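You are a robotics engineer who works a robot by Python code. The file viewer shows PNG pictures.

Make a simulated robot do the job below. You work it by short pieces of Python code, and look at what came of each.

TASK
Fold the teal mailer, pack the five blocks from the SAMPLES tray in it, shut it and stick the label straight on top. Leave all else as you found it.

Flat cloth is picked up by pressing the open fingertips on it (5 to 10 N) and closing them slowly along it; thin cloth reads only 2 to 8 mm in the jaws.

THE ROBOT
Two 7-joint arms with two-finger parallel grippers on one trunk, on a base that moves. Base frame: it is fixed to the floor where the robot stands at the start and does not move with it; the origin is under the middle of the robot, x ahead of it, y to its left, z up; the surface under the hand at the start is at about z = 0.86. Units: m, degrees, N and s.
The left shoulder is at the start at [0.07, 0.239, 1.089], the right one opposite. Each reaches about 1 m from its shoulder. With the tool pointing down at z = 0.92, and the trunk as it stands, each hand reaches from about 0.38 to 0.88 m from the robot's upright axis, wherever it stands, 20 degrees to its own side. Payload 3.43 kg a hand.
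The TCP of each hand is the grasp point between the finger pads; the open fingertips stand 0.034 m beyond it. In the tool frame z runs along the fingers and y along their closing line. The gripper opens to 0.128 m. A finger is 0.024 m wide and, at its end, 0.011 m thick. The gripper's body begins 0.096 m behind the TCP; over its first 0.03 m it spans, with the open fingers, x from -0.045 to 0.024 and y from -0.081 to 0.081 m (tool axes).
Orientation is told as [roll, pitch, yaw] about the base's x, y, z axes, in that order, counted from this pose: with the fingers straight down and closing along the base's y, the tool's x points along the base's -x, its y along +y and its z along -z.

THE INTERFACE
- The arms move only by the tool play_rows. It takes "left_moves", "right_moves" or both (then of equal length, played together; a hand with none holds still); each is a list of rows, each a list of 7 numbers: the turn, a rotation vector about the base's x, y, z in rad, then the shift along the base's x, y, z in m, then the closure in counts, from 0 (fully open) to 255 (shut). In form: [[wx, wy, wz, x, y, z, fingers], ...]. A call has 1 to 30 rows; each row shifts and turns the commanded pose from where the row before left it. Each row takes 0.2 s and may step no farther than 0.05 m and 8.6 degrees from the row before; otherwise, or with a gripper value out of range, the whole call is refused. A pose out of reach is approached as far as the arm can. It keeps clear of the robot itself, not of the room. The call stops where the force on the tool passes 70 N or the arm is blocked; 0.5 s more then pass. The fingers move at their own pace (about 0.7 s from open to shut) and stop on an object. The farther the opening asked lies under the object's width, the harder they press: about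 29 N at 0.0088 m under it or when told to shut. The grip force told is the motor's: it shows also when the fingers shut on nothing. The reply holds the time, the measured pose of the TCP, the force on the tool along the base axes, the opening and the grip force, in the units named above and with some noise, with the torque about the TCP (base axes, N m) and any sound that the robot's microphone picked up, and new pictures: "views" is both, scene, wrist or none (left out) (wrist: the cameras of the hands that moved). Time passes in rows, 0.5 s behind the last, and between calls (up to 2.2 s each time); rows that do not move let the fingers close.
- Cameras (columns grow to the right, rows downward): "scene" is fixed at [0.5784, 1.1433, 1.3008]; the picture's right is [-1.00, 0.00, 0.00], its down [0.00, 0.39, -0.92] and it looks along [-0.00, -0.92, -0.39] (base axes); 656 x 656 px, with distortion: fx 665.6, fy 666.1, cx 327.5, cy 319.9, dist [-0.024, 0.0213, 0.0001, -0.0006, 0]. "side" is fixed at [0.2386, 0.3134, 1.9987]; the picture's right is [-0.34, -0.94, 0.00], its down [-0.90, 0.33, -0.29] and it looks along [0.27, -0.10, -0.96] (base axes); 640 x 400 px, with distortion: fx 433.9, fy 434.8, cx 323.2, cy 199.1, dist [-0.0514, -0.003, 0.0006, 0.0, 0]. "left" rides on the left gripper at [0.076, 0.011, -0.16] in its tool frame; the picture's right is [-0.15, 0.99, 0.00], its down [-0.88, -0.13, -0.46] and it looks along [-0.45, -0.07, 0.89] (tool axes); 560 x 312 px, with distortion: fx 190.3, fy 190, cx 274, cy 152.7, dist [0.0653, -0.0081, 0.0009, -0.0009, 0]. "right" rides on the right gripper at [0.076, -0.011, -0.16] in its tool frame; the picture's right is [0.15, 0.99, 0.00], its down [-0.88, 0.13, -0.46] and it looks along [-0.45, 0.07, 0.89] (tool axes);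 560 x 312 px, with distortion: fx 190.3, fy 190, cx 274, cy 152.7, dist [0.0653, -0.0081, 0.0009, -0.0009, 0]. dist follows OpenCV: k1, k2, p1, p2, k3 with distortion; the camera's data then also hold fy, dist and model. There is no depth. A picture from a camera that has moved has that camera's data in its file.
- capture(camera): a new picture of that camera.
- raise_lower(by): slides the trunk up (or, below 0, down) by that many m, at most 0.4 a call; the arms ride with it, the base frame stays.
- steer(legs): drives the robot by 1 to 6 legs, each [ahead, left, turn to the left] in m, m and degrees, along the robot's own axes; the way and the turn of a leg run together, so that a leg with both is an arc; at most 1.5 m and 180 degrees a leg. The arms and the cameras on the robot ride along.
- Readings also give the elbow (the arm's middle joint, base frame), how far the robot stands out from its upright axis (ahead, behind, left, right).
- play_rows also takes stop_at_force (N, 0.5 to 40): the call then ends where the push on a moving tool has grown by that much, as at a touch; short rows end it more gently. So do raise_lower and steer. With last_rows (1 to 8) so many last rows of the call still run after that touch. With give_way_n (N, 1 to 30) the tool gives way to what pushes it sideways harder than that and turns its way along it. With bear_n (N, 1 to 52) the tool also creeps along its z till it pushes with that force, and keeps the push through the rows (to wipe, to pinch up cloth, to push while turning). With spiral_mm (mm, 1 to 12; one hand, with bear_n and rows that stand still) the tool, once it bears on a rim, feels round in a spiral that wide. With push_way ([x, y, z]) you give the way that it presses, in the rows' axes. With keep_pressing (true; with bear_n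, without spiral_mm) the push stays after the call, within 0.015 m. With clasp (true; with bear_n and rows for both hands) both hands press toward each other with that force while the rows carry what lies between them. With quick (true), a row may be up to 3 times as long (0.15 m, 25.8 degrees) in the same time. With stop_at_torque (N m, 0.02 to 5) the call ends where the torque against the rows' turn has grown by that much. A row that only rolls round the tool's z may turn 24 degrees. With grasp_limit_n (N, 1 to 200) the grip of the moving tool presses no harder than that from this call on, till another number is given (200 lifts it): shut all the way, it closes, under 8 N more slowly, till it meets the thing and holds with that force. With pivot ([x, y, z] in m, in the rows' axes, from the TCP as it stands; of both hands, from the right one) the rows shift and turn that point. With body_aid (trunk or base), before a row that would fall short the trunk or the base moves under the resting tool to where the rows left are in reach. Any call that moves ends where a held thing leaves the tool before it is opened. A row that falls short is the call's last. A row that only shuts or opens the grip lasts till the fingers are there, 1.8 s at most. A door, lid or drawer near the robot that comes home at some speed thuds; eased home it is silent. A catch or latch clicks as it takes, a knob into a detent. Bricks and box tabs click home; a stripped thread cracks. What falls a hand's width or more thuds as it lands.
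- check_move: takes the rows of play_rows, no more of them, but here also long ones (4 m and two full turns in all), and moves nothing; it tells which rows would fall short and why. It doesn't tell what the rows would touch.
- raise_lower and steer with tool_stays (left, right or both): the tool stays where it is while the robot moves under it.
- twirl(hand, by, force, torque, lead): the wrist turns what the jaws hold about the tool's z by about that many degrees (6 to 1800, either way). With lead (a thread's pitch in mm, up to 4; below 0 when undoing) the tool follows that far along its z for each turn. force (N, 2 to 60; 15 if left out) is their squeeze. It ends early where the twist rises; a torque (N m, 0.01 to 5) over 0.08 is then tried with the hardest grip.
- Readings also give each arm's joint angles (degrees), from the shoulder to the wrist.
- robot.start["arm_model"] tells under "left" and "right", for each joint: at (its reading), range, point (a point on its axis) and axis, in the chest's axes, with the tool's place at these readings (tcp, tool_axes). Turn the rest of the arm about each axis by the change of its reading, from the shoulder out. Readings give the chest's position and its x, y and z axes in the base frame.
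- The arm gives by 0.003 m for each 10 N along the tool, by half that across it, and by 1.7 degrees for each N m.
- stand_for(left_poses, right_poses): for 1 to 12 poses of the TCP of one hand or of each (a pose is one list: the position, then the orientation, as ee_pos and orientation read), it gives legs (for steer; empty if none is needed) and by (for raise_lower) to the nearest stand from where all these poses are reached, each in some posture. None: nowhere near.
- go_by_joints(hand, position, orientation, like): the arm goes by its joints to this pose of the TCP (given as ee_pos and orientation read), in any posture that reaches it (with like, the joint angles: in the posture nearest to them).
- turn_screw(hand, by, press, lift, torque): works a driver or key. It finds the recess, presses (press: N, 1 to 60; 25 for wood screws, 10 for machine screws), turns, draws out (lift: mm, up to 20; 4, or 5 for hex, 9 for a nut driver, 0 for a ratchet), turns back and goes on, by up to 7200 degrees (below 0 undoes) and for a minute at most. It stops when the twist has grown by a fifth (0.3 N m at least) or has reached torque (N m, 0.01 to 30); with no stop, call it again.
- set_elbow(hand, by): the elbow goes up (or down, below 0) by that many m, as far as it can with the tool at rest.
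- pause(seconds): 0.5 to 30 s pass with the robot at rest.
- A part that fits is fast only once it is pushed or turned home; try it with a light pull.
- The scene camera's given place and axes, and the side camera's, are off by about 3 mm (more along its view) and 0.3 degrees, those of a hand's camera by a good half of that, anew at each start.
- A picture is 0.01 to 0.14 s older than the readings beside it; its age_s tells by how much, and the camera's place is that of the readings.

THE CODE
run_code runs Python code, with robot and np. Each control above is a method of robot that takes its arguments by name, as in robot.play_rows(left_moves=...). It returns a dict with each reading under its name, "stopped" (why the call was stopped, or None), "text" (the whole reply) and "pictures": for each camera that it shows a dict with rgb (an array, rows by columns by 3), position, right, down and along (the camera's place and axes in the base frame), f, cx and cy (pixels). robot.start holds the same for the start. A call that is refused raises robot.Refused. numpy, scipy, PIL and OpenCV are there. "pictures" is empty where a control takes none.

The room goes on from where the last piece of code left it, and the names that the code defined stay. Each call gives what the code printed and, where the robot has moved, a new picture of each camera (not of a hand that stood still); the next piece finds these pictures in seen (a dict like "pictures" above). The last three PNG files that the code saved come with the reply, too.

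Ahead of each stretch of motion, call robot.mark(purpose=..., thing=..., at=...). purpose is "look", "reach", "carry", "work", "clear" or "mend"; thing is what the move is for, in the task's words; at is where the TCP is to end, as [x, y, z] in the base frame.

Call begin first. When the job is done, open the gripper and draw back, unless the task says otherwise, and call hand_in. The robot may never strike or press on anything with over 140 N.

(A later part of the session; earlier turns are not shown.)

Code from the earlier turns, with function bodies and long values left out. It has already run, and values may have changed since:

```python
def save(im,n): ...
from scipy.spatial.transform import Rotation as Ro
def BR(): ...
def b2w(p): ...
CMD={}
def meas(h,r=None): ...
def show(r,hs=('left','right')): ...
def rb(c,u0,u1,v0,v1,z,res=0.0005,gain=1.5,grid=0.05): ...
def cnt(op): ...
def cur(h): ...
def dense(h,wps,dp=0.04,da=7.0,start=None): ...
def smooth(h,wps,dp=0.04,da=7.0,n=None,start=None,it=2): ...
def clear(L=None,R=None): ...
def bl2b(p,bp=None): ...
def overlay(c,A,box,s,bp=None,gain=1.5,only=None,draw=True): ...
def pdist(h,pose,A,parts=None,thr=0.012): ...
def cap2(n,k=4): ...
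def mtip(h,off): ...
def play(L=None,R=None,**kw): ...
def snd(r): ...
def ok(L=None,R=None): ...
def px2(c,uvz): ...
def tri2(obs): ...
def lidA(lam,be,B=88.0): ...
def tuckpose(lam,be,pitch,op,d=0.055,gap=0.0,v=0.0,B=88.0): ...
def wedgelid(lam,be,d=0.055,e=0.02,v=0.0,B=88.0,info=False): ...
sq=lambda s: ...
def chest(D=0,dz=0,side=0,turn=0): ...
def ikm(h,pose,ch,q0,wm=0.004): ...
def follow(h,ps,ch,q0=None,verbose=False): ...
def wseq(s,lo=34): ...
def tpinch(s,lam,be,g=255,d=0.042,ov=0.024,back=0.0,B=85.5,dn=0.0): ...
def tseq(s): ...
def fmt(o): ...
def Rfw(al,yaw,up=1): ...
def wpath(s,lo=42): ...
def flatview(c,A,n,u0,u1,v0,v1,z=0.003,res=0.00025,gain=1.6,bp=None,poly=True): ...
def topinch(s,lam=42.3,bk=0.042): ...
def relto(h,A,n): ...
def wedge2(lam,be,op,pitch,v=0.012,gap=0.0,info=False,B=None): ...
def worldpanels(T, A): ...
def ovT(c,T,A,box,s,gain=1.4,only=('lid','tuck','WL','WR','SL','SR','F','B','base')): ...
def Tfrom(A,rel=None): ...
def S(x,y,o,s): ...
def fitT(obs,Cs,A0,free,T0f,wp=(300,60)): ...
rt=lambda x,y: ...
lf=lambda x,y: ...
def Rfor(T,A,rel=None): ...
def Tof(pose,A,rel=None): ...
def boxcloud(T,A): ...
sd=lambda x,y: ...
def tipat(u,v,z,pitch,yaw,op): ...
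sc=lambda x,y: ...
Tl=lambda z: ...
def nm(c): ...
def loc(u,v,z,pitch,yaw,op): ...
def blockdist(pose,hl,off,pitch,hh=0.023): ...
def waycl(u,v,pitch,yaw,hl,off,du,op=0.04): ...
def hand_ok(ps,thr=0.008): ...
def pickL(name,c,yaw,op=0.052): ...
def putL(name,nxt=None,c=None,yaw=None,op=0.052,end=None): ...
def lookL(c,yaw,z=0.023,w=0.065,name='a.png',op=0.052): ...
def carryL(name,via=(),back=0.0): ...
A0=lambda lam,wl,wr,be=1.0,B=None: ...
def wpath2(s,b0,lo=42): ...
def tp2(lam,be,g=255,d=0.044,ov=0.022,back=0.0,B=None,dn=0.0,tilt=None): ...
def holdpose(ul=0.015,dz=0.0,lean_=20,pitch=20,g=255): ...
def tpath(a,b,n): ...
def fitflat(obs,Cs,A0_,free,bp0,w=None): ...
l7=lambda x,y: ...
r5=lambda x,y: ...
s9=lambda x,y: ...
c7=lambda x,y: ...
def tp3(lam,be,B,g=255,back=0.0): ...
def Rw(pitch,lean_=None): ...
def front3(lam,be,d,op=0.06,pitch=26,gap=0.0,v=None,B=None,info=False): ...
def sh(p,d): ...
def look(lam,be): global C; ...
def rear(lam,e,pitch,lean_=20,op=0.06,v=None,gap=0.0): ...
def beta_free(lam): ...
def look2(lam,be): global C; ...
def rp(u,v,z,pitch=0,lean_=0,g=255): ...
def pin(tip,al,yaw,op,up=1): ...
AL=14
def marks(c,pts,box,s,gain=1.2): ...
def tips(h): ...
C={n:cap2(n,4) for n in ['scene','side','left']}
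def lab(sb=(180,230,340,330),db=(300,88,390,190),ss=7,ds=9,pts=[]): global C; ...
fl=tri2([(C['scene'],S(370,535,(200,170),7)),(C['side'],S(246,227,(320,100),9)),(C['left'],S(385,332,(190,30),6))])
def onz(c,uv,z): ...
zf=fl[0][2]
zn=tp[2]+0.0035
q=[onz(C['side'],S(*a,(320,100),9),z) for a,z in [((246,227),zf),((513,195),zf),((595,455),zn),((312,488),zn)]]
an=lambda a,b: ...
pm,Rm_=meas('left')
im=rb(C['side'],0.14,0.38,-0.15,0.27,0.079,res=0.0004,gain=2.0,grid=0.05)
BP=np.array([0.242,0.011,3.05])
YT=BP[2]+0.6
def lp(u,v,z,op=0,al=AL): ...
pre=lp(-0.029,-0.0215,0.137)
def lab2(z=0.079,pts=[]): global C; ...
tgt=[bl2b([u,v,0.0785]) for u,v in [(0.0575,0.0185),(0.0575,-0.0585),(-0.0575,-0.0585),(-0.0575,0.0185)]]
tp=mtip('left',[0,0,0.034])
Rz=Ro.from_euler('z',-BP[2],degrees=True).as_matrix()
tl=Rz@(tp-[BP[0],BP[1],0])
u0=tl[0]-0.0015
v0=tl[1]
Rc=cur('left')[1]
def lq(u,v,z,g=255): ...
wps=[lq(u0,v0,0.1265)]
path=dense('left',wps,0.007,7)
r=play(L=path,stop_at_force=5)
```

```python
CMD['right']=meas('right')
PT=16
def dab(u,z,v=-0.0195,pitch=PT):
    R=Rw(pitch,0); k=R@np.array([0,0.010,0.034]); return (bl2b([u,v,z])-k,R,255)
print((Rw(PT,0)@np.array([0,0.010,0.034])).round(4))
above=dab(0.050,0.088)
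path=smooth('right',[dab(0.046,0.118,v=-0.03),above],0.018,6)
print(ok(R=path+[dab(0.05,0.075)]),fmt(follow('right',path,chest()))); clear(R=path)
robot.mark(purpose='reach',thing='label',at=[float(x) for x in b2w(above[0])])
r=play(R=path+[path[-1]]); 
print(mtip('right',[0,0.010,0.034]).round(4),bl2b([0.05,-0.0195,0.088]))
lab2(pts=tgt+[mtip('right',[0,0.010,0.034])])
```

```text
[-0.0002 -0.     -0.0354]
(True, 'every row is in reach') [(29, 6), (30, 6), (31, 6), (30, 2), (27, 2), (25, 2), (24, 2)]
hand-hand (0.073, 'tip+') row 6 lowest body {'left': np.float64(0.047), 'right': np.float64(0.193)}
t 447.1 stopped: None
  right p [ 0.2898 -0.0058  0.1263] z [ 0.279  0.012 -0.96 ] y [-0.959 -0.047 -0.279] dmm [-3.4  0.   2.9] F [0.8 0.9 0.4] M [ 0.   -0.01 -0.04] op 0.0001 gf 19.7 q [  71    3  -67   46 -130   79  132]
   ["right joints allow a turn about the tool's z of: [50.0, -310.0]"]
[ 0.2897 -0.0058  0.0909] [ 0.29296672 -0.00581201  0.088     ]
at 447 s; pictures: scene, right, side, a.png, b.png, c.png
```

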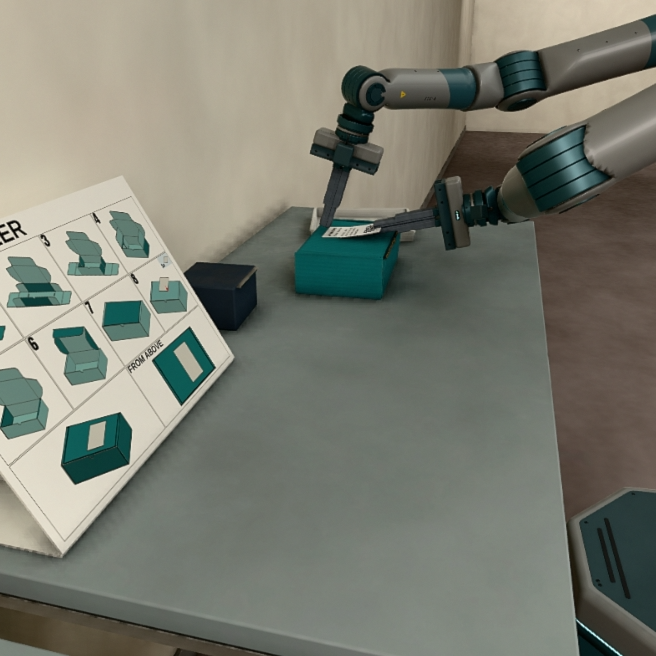

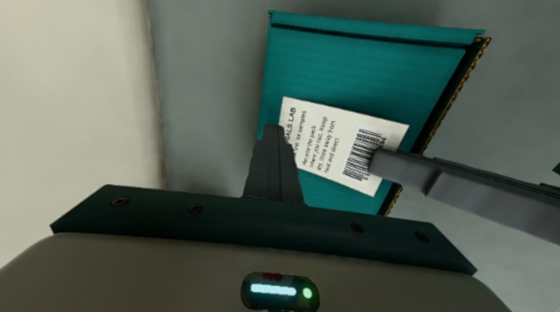

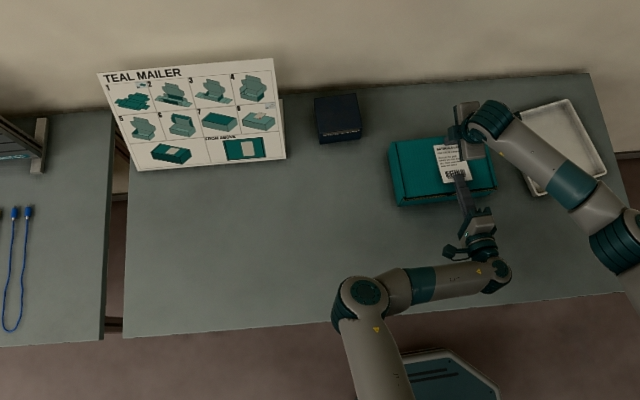

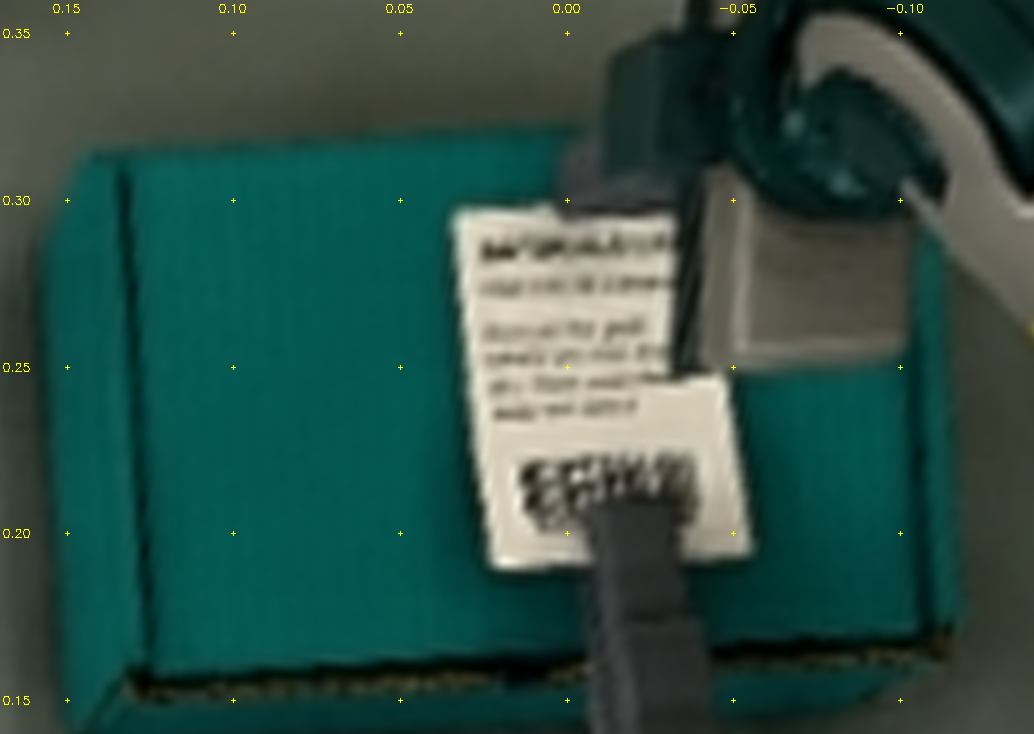

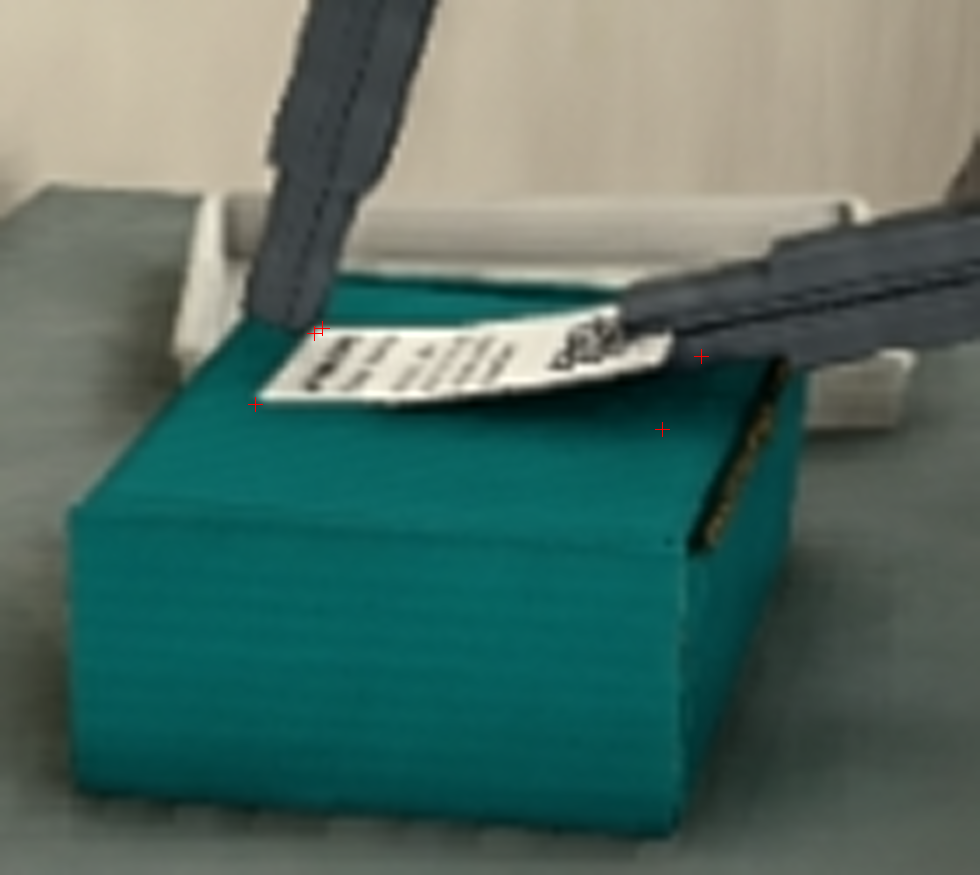

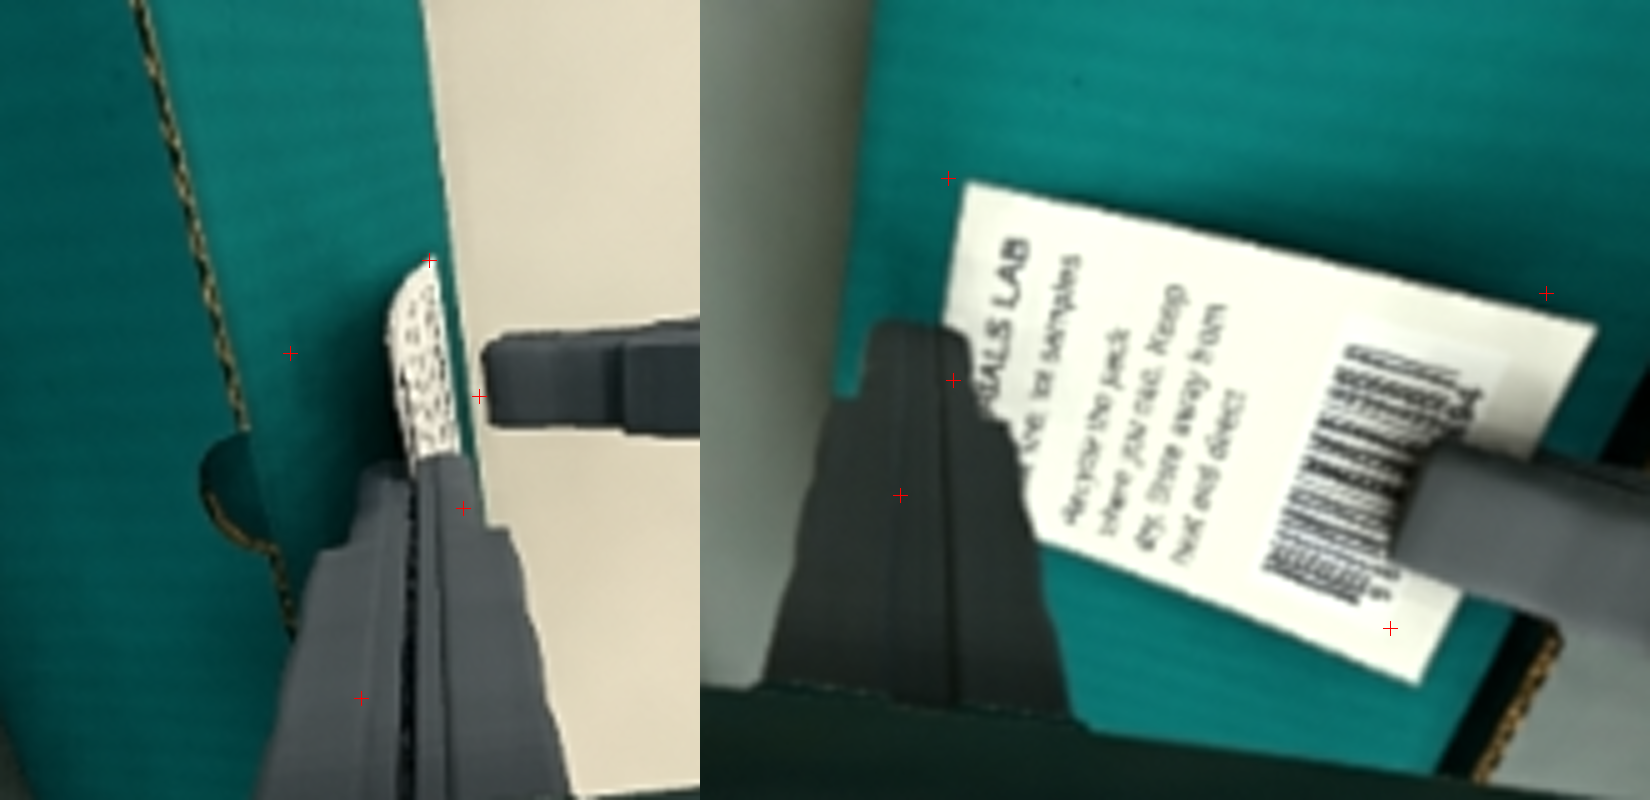

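```python
CMD['right']=meas('right'); p0=cur('right')
dn=(p0[0]+[0,0,-0.009],p0[1],255)
robot.mark(purpose='work',thing='label',at=[float(x) for x in b2w(p0[0]+[0,0,-0.012])])
r=play(R=[dn]*8,bear_n=12,push_way=[0,0,-1],keep_pressing=True); snd(r); show(r,['left'])
print(mtip('right',[0,0.010,0.034]).round(4))
lab2(pts=tgt)
```

```text
t 448.9 stopped: None
  right p [ 0.2897 -0.004   0.114 ] z [ 0.28   0.013 -0.96 ] y [-0.959 -0.049 -0.281] dmm [-0.1  1.7 -3.3] F [-2.8 -1.  12.2] M [-0.03  0.04  0.  ] op 0.0001 gf 20.0 q [  70    2  -67   45 -130   78  131]
   ["right joints allow a turn about the tool's z of: [50.0, -300.0]"]
t 448.9 stopped: None
  left p [ 0.1692 -0.0137  0.1016] z [ 0.97   0.061 -0.237] y [0.236 0.013 0.972] dmm [ 1.1 -0.5 -1.5] F [ 2.3  0.9 -1.5] M [-0.02  0.03 -0.02] op 0.0003 gf 25.4 q [  61   10 -105   90  -17  -84   16]
   ["right joints allow a turn about the tool's z of: [50.0, -300.0]"]
[ 0.2896 -0.0041  0.0786]
at 449 s; pictures: scene, right, side, a.png, b.png, c.png
```

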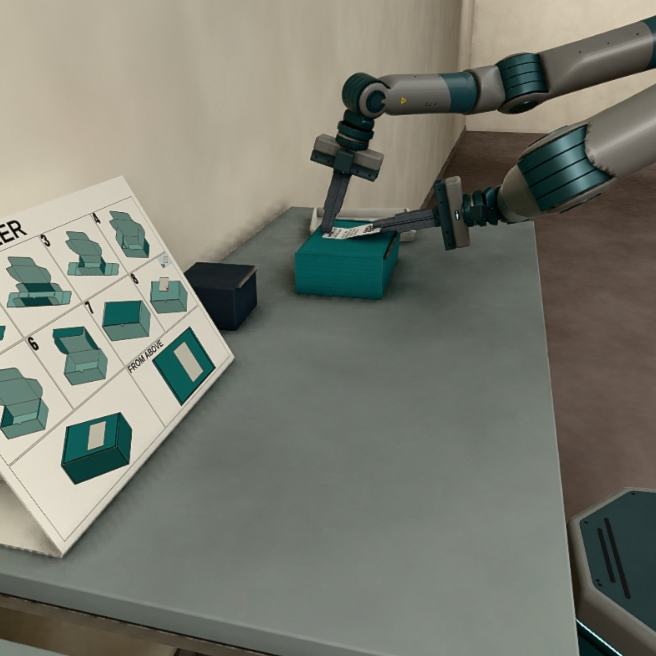

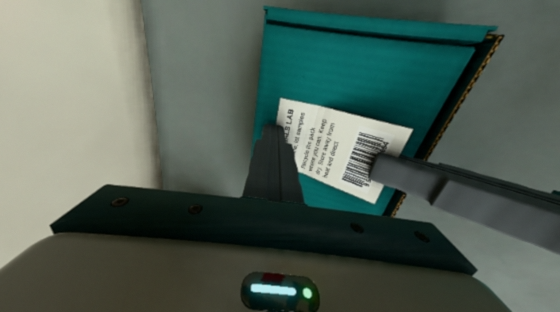

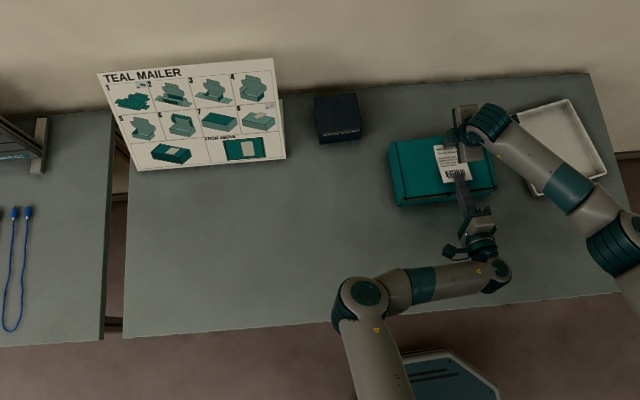

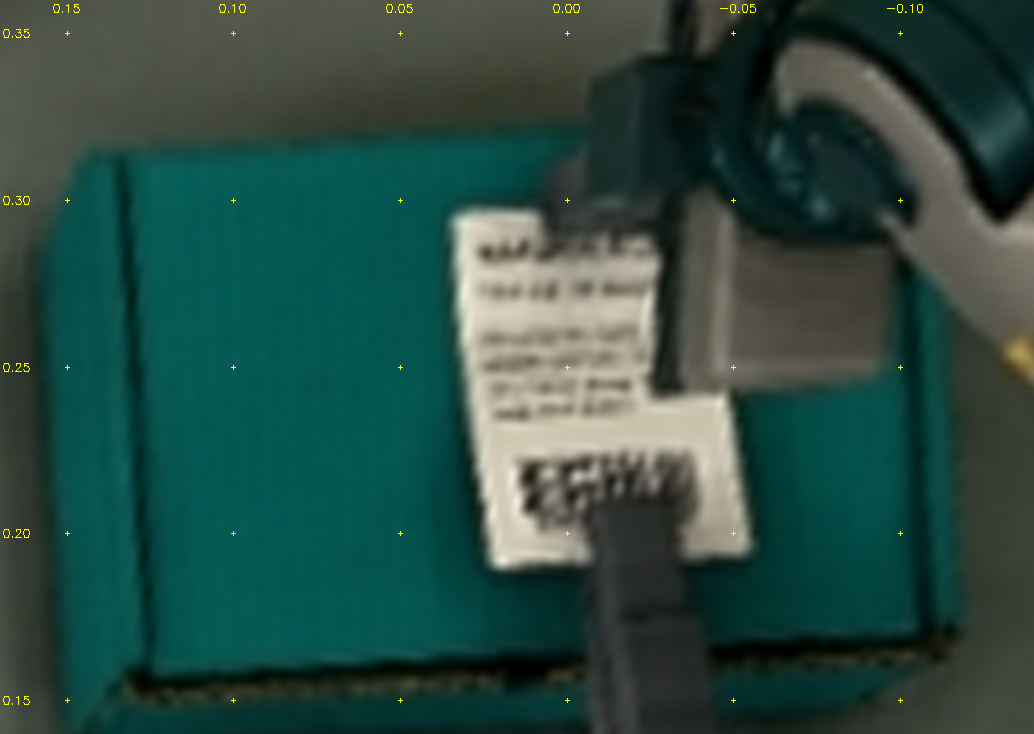

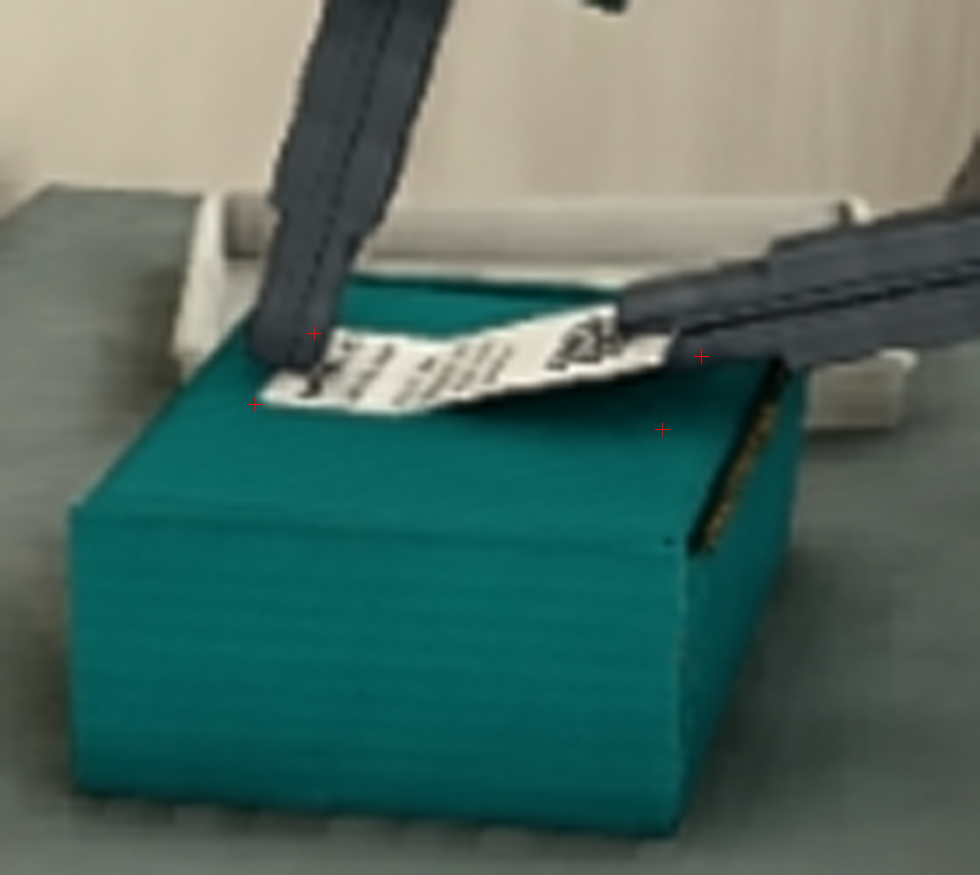

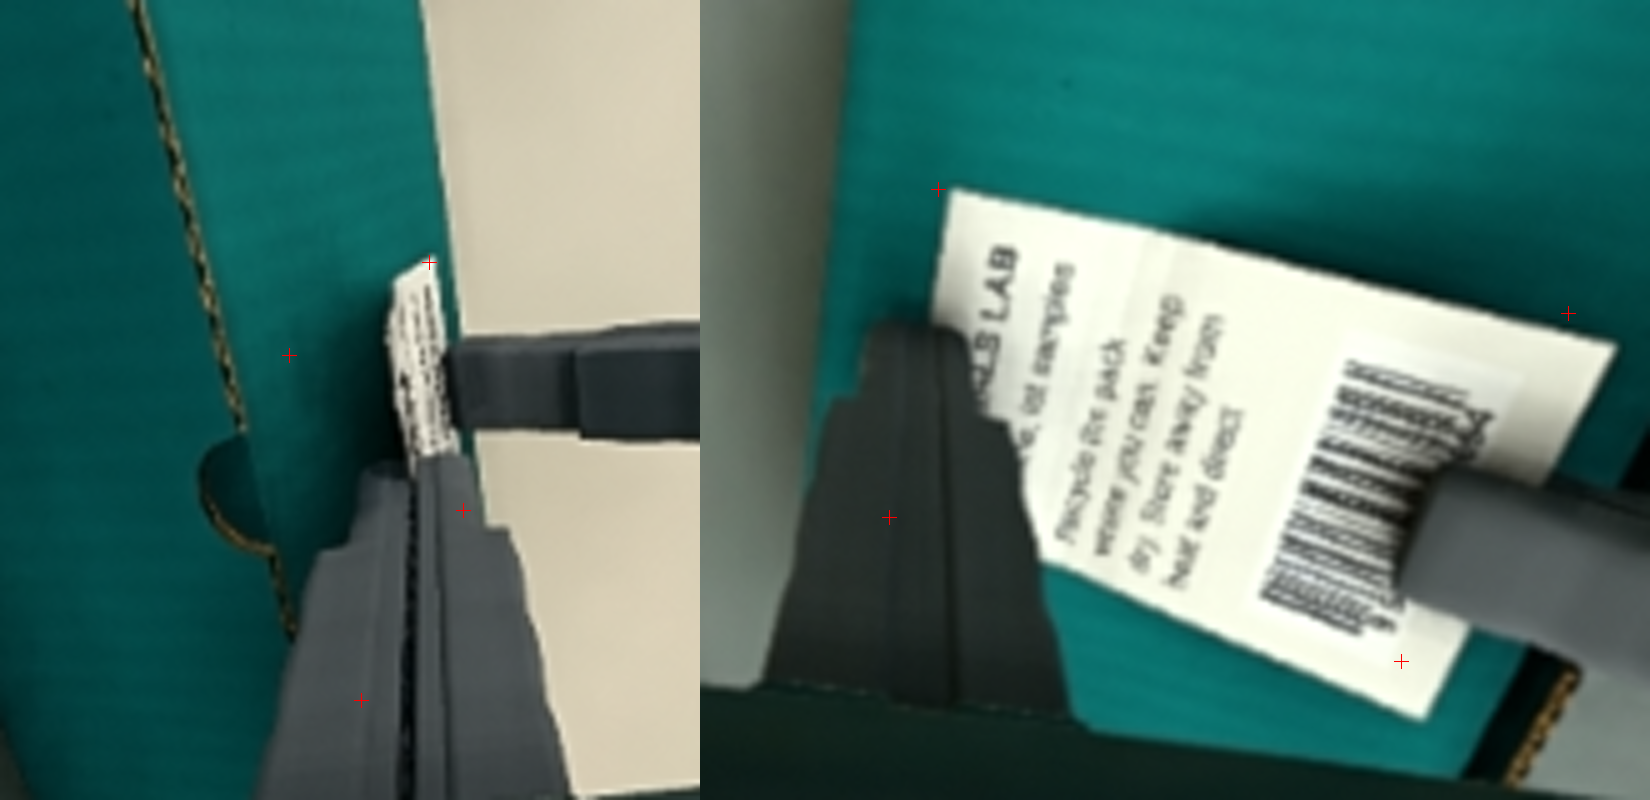

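```python
CMD['left']=meas('left'); g=cur('left')
bk=np.array([np.cos(np.radians(YT)),np.sin(np.radians(YT)),0])
o1=(g[0]+[0,0,0.003],g[1],cnt(0.009))
w1=(o1[0]-0.032*bk+[0,0,0.004],g[1],cnt(0.009))
rest=pin([0.13,0.17,0.16],35,YT,0.06)
p_a=[o1,o1,o1]+dense('left',[w1],0.011,7,start=o1)
p_b=smooth('left',[(w1[0]-0.02*bk+[0,0.008,0.015],g[1],cnt(0.009)),rest],0.035,7,start=w1)
path=p_a+p_b
print(ok(L=path),fmt(follow('left',path,chest()))); clear(L=path); print([pdist('left',p,A0(-1,88,88,90)) for p in path])
```

```text
(True, 'every row is in reach') [(31, 6), (31, 6), (31, 6), (29, 6), (27, 6), (26, 6), (22, 6), (23, 6), (25, 6), (27, 4), (24, 4), (22, 4)]
hand-hand (0.0439, 'tip+') row 8 lowest body {'left': np.float64(0.049), 'right': np.float64(0.18)}
[{'F': (0.006, 'fin-'), 'lid': (0.0027, 'tip-'), 'tuck': (0.011, 'tip-')}, {'F': (0.006, 'fin-'), 'lid': (0.0027, 'tip-'), 'tuck': (0.011, 'tip-')}, {'F': (0.006, 'fin-'), 'lid': (0.0027, 'tip-'), 'tuck': (0.011, 'tip-')}, {'F': (0.0094, 'tip-'), 'lid': (0.0044, 'tip-'), 'tuck': (0.0097, 'tip-')}, {'F': (0.0082, 'tip-'), 'lid': (0.006, 'tip-'), 'tuck': (0.0085, 'tip-')}, {'F': (0.007, 'tip-'), 'lid': (0.0072, 'tip-'), 'tuck': (0.0077, 'tip-')}, {}, {}, {}, {}, {}, {}]
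at 449 s; pictures: scene, side
```

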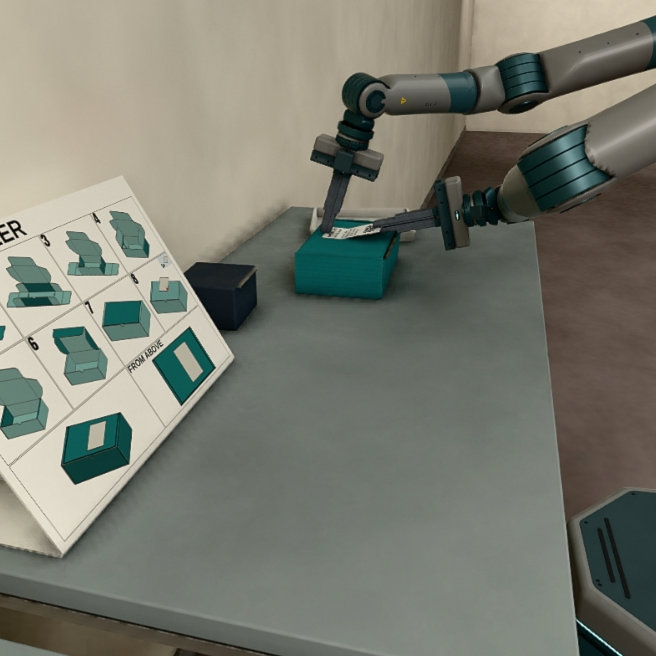

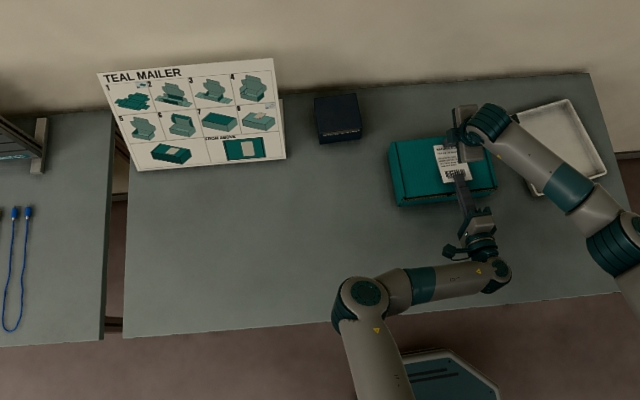

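```python
robot.mark(purpose='clear',thing='label',at=[float(x) for x in b2w(w1[0])])
r=play(L=p_a,stop_at_force=8); snd(r); show(r,['right'])
lab2(pts=tgt)
```

```text
t 452.3 stopped: None
  left p [ 0.137  -0.0173  0.1087] z [ 0.97   0.061 -0.237] y [0.236 0.013 0.972] dmm [-0.3 -1.5  0.1] F [-0.9  0.2 -0.5] M [-0.03 -0.01  0.01] op 0.0087 gf 0.1 q [  61   10 -106   96  -18  -90   16]
   ["left joints allow a turn about the tool's z of: [230.0, -210.0]"]
t 452.3 stopped: None
  right p [ 0.2897 -0.004   0.1141] z [ 0.284  0.013 -0.959] y [-0.958 -0.049 -0.284] dmm [-1.  -0.2  3.7] F [-0.4 -1.1 10.8] M [-0.04  0.02  0.01] op 0.0001 gf 19.4 q [  70    2  -67   45 -130   78  131]
   ["left joints allow a turn about the tool's z of: [230.0, -210.0]"]
at 452 s; pictures: scene, left, side, a.png, b.png, c.png
```

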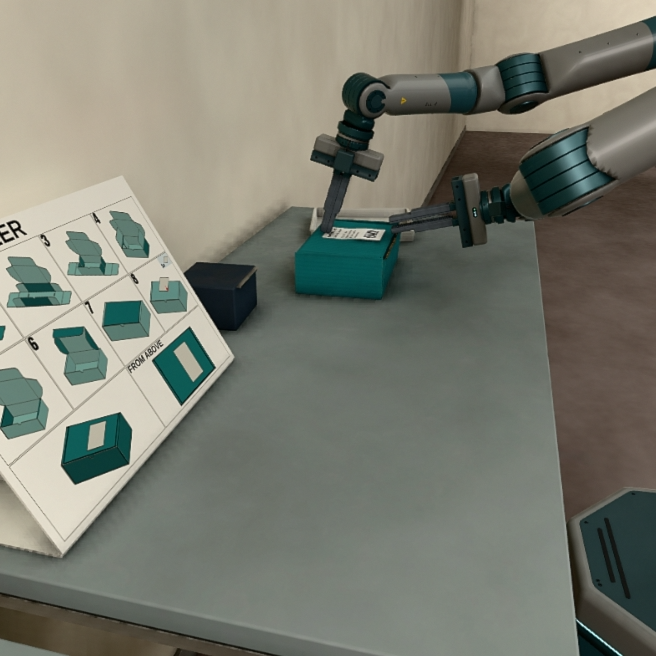

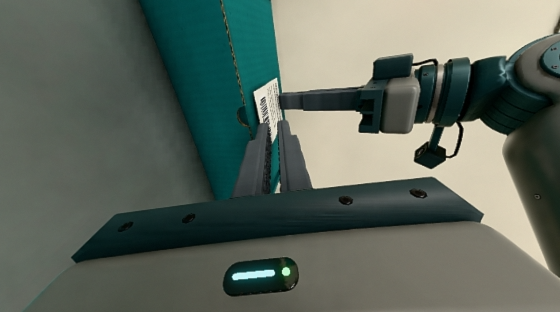

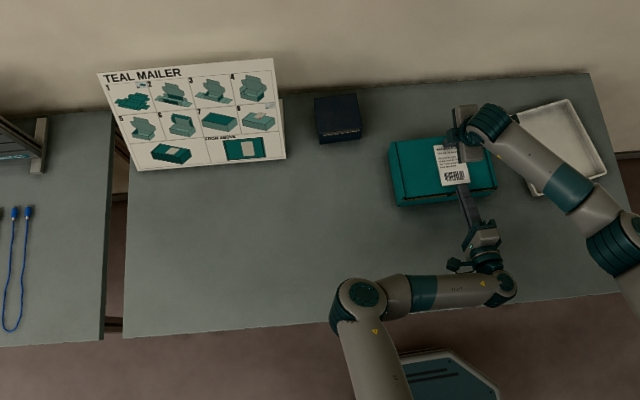

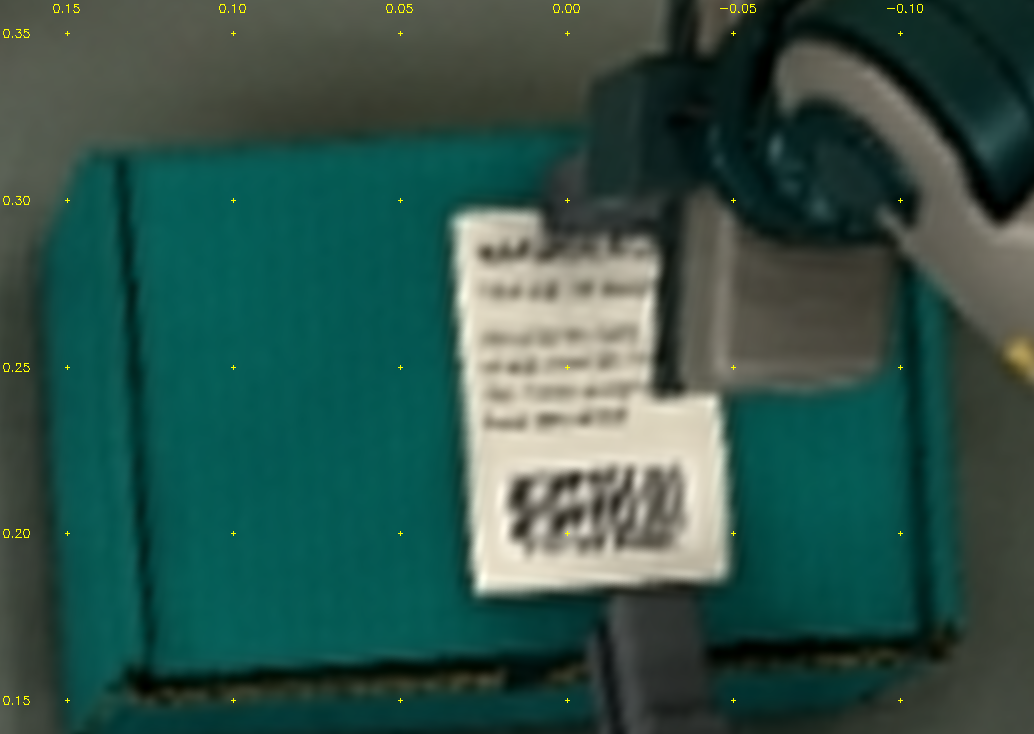

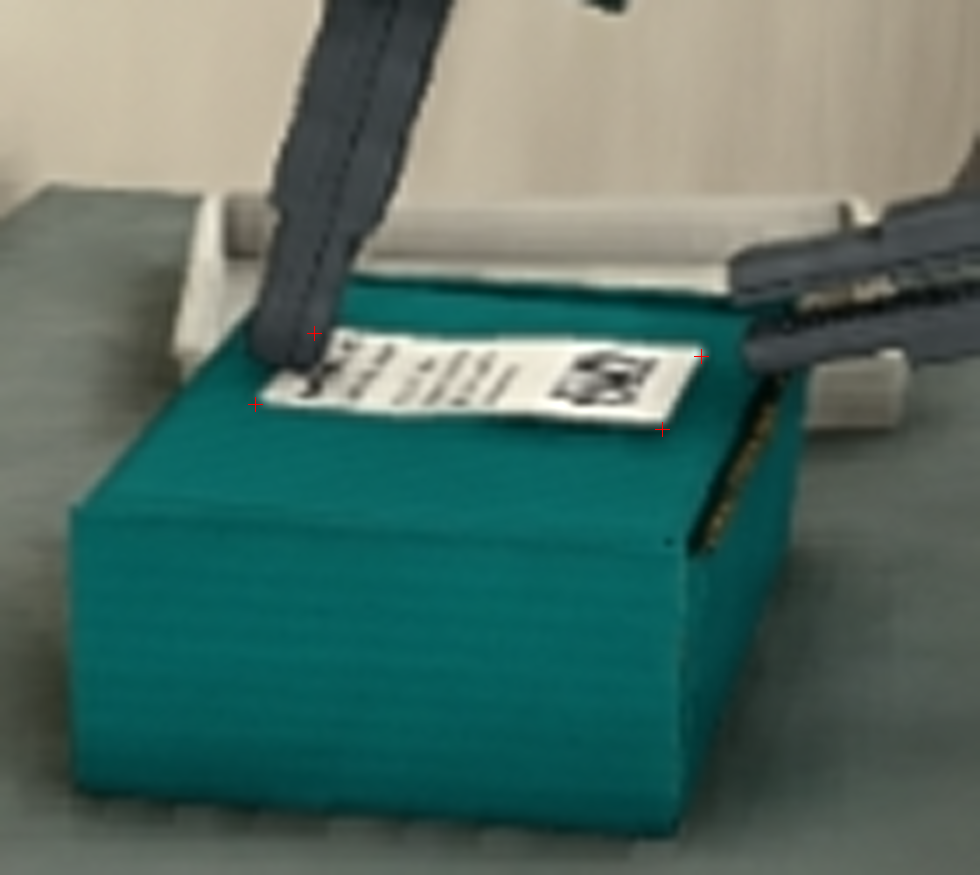

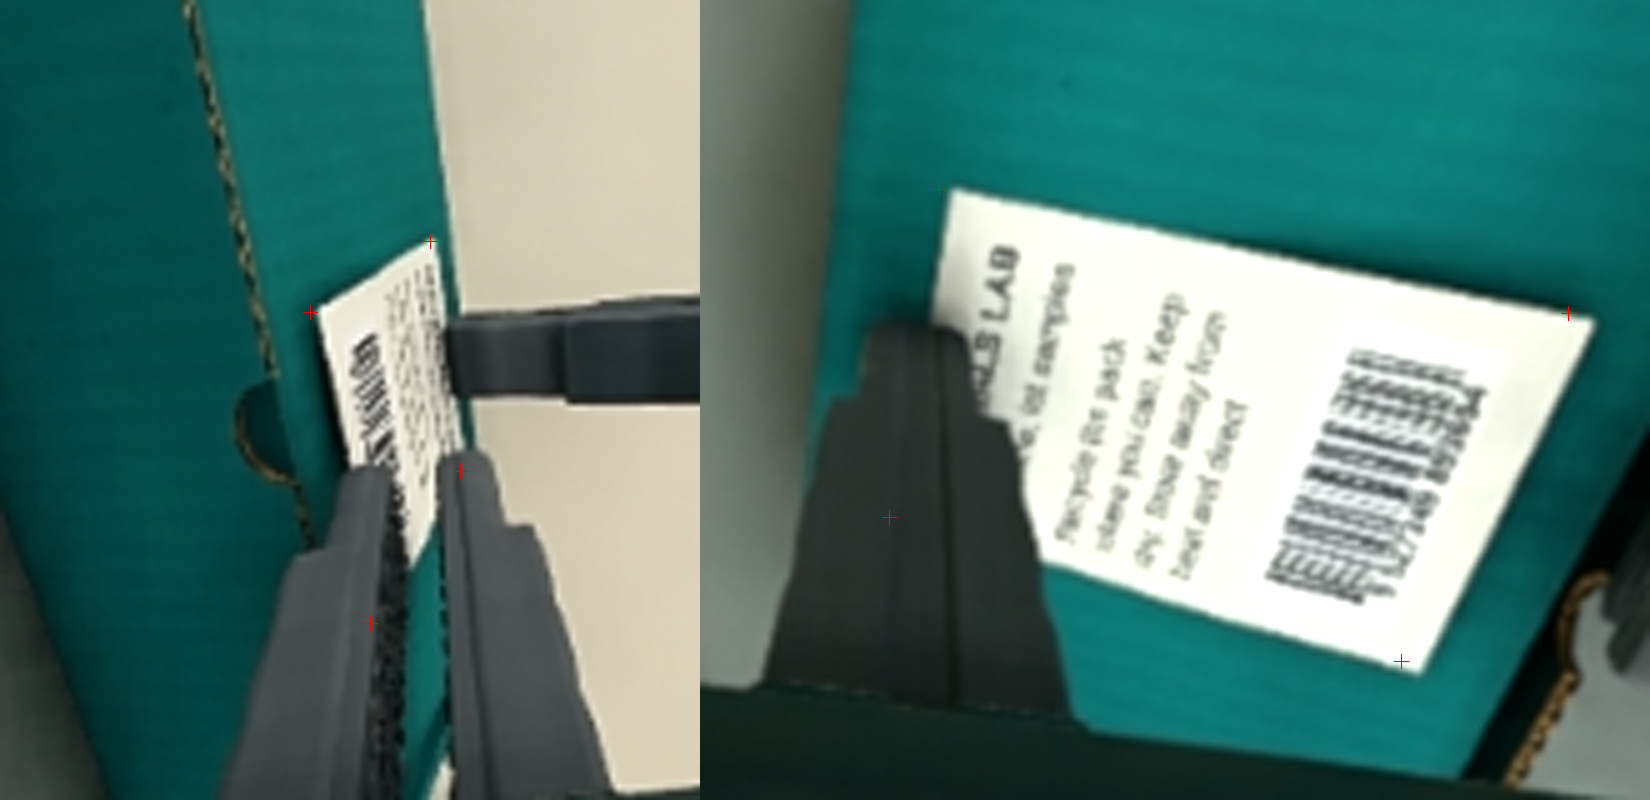

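```python
def dab2(u,z,pitch,v=-0.0185):
    R=Rw(pitch,0); k=R@np.array([0,0.008*min(1,max(0,(pitch-1)/4)),0.034]); return (bl2b([u,v,z])-k,R,255)
CMD['right']=meas('right'); CMD['left']=meas('left')
pl=smooth('left',[(w1[0]-0.02*bk+[0,0.008,0.015],g[1],cnt(0.009)),rest],0.035,7)
steps=[(0.028,11),(0.0,1.5),(-0.038,1.2)]
st=cur('right'); allp=[]
for u,pt in steps: allp+=dense('right',[dab2(u,0.087,pt),dab2(u,0.074,pt)],0.02,5,start=allp[-1] if allp else st)
print(ok(R=allp),[int(x[0][3]) for x in follow('right',allp,chest())])
def hop(u,pt,L=None):
    c0=cur('right'); t=dab2(u,0.084,pt)
    pr=smooth('right',[(c0[0]+[0,0,0.014],c0[1],255),(t[0]+[0,0,0.006],t[1],255),t],0.014,5,it=1)
    robot.mark(purpose='work',thing='label',at=[float(x) for x in b2w(t[0]+[0,0,-0.006])])
    r=play(L=L,R=pr+[pr[-1]],quiet=True); 
    if r['stopped']: return r
    CMD['right']=meas('right'); c=cur('right'); dn=(c[0]+[0,0,-0.003],c[1],255)
    r=play(R=[dn]*7,bear_n=13,push_way=[0,0,-1]); snd(r)
    print('tip local',(Rz@(mtip('right',[0,0,0.034])-[BP[0],BP[1],0])).round(4)); CMD['right']=meas('right'); return r
r=hop(*steps[0],L=pl); show(r,['left'])
lab2(pts=tgt)
```

```text
(True, 'every row is in reach') [42, 42, 41, 39, 37, 36, 43, 49, 54, 53]
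t 456.1 stopped: None
  right p [ 0.2722 -0.0055  0.113 ] z [ 0.187  0.013 -0.982] y [-0.981 -0.049 -0.187] dmm [-0.2  0.3  2.4] F [-1.2  0.9 13.3] M [-0.01  0.12  0.  ] op 0.0001 gf 19.9 q [  71    2  -66   43 -126   82  129]
   ["right joints allow a turn about the tool's z of: [50.0, -300.0]"]
tip local [ 0.0357 -0.018   0.0796]
t 456.1 stopped: None
  left p [0.1012 0.1697 0.1809] z [ 0.819  0.042 -0.572] y [0.571 0.034 0.82 ] dmm [-1.   1.4  1.4] F [-0.1  1.  -0.3] M [-0.02  0.    0.01] op 0.0598 gf 0.0 q [ 73  38 -98 123  12 -82   4]
   ["right joints allow a turn about the tool's z of: [50.0, -300.0]"]
at 456 s; pictures: scene, right, left, side, a.png, b.png, c.png
```

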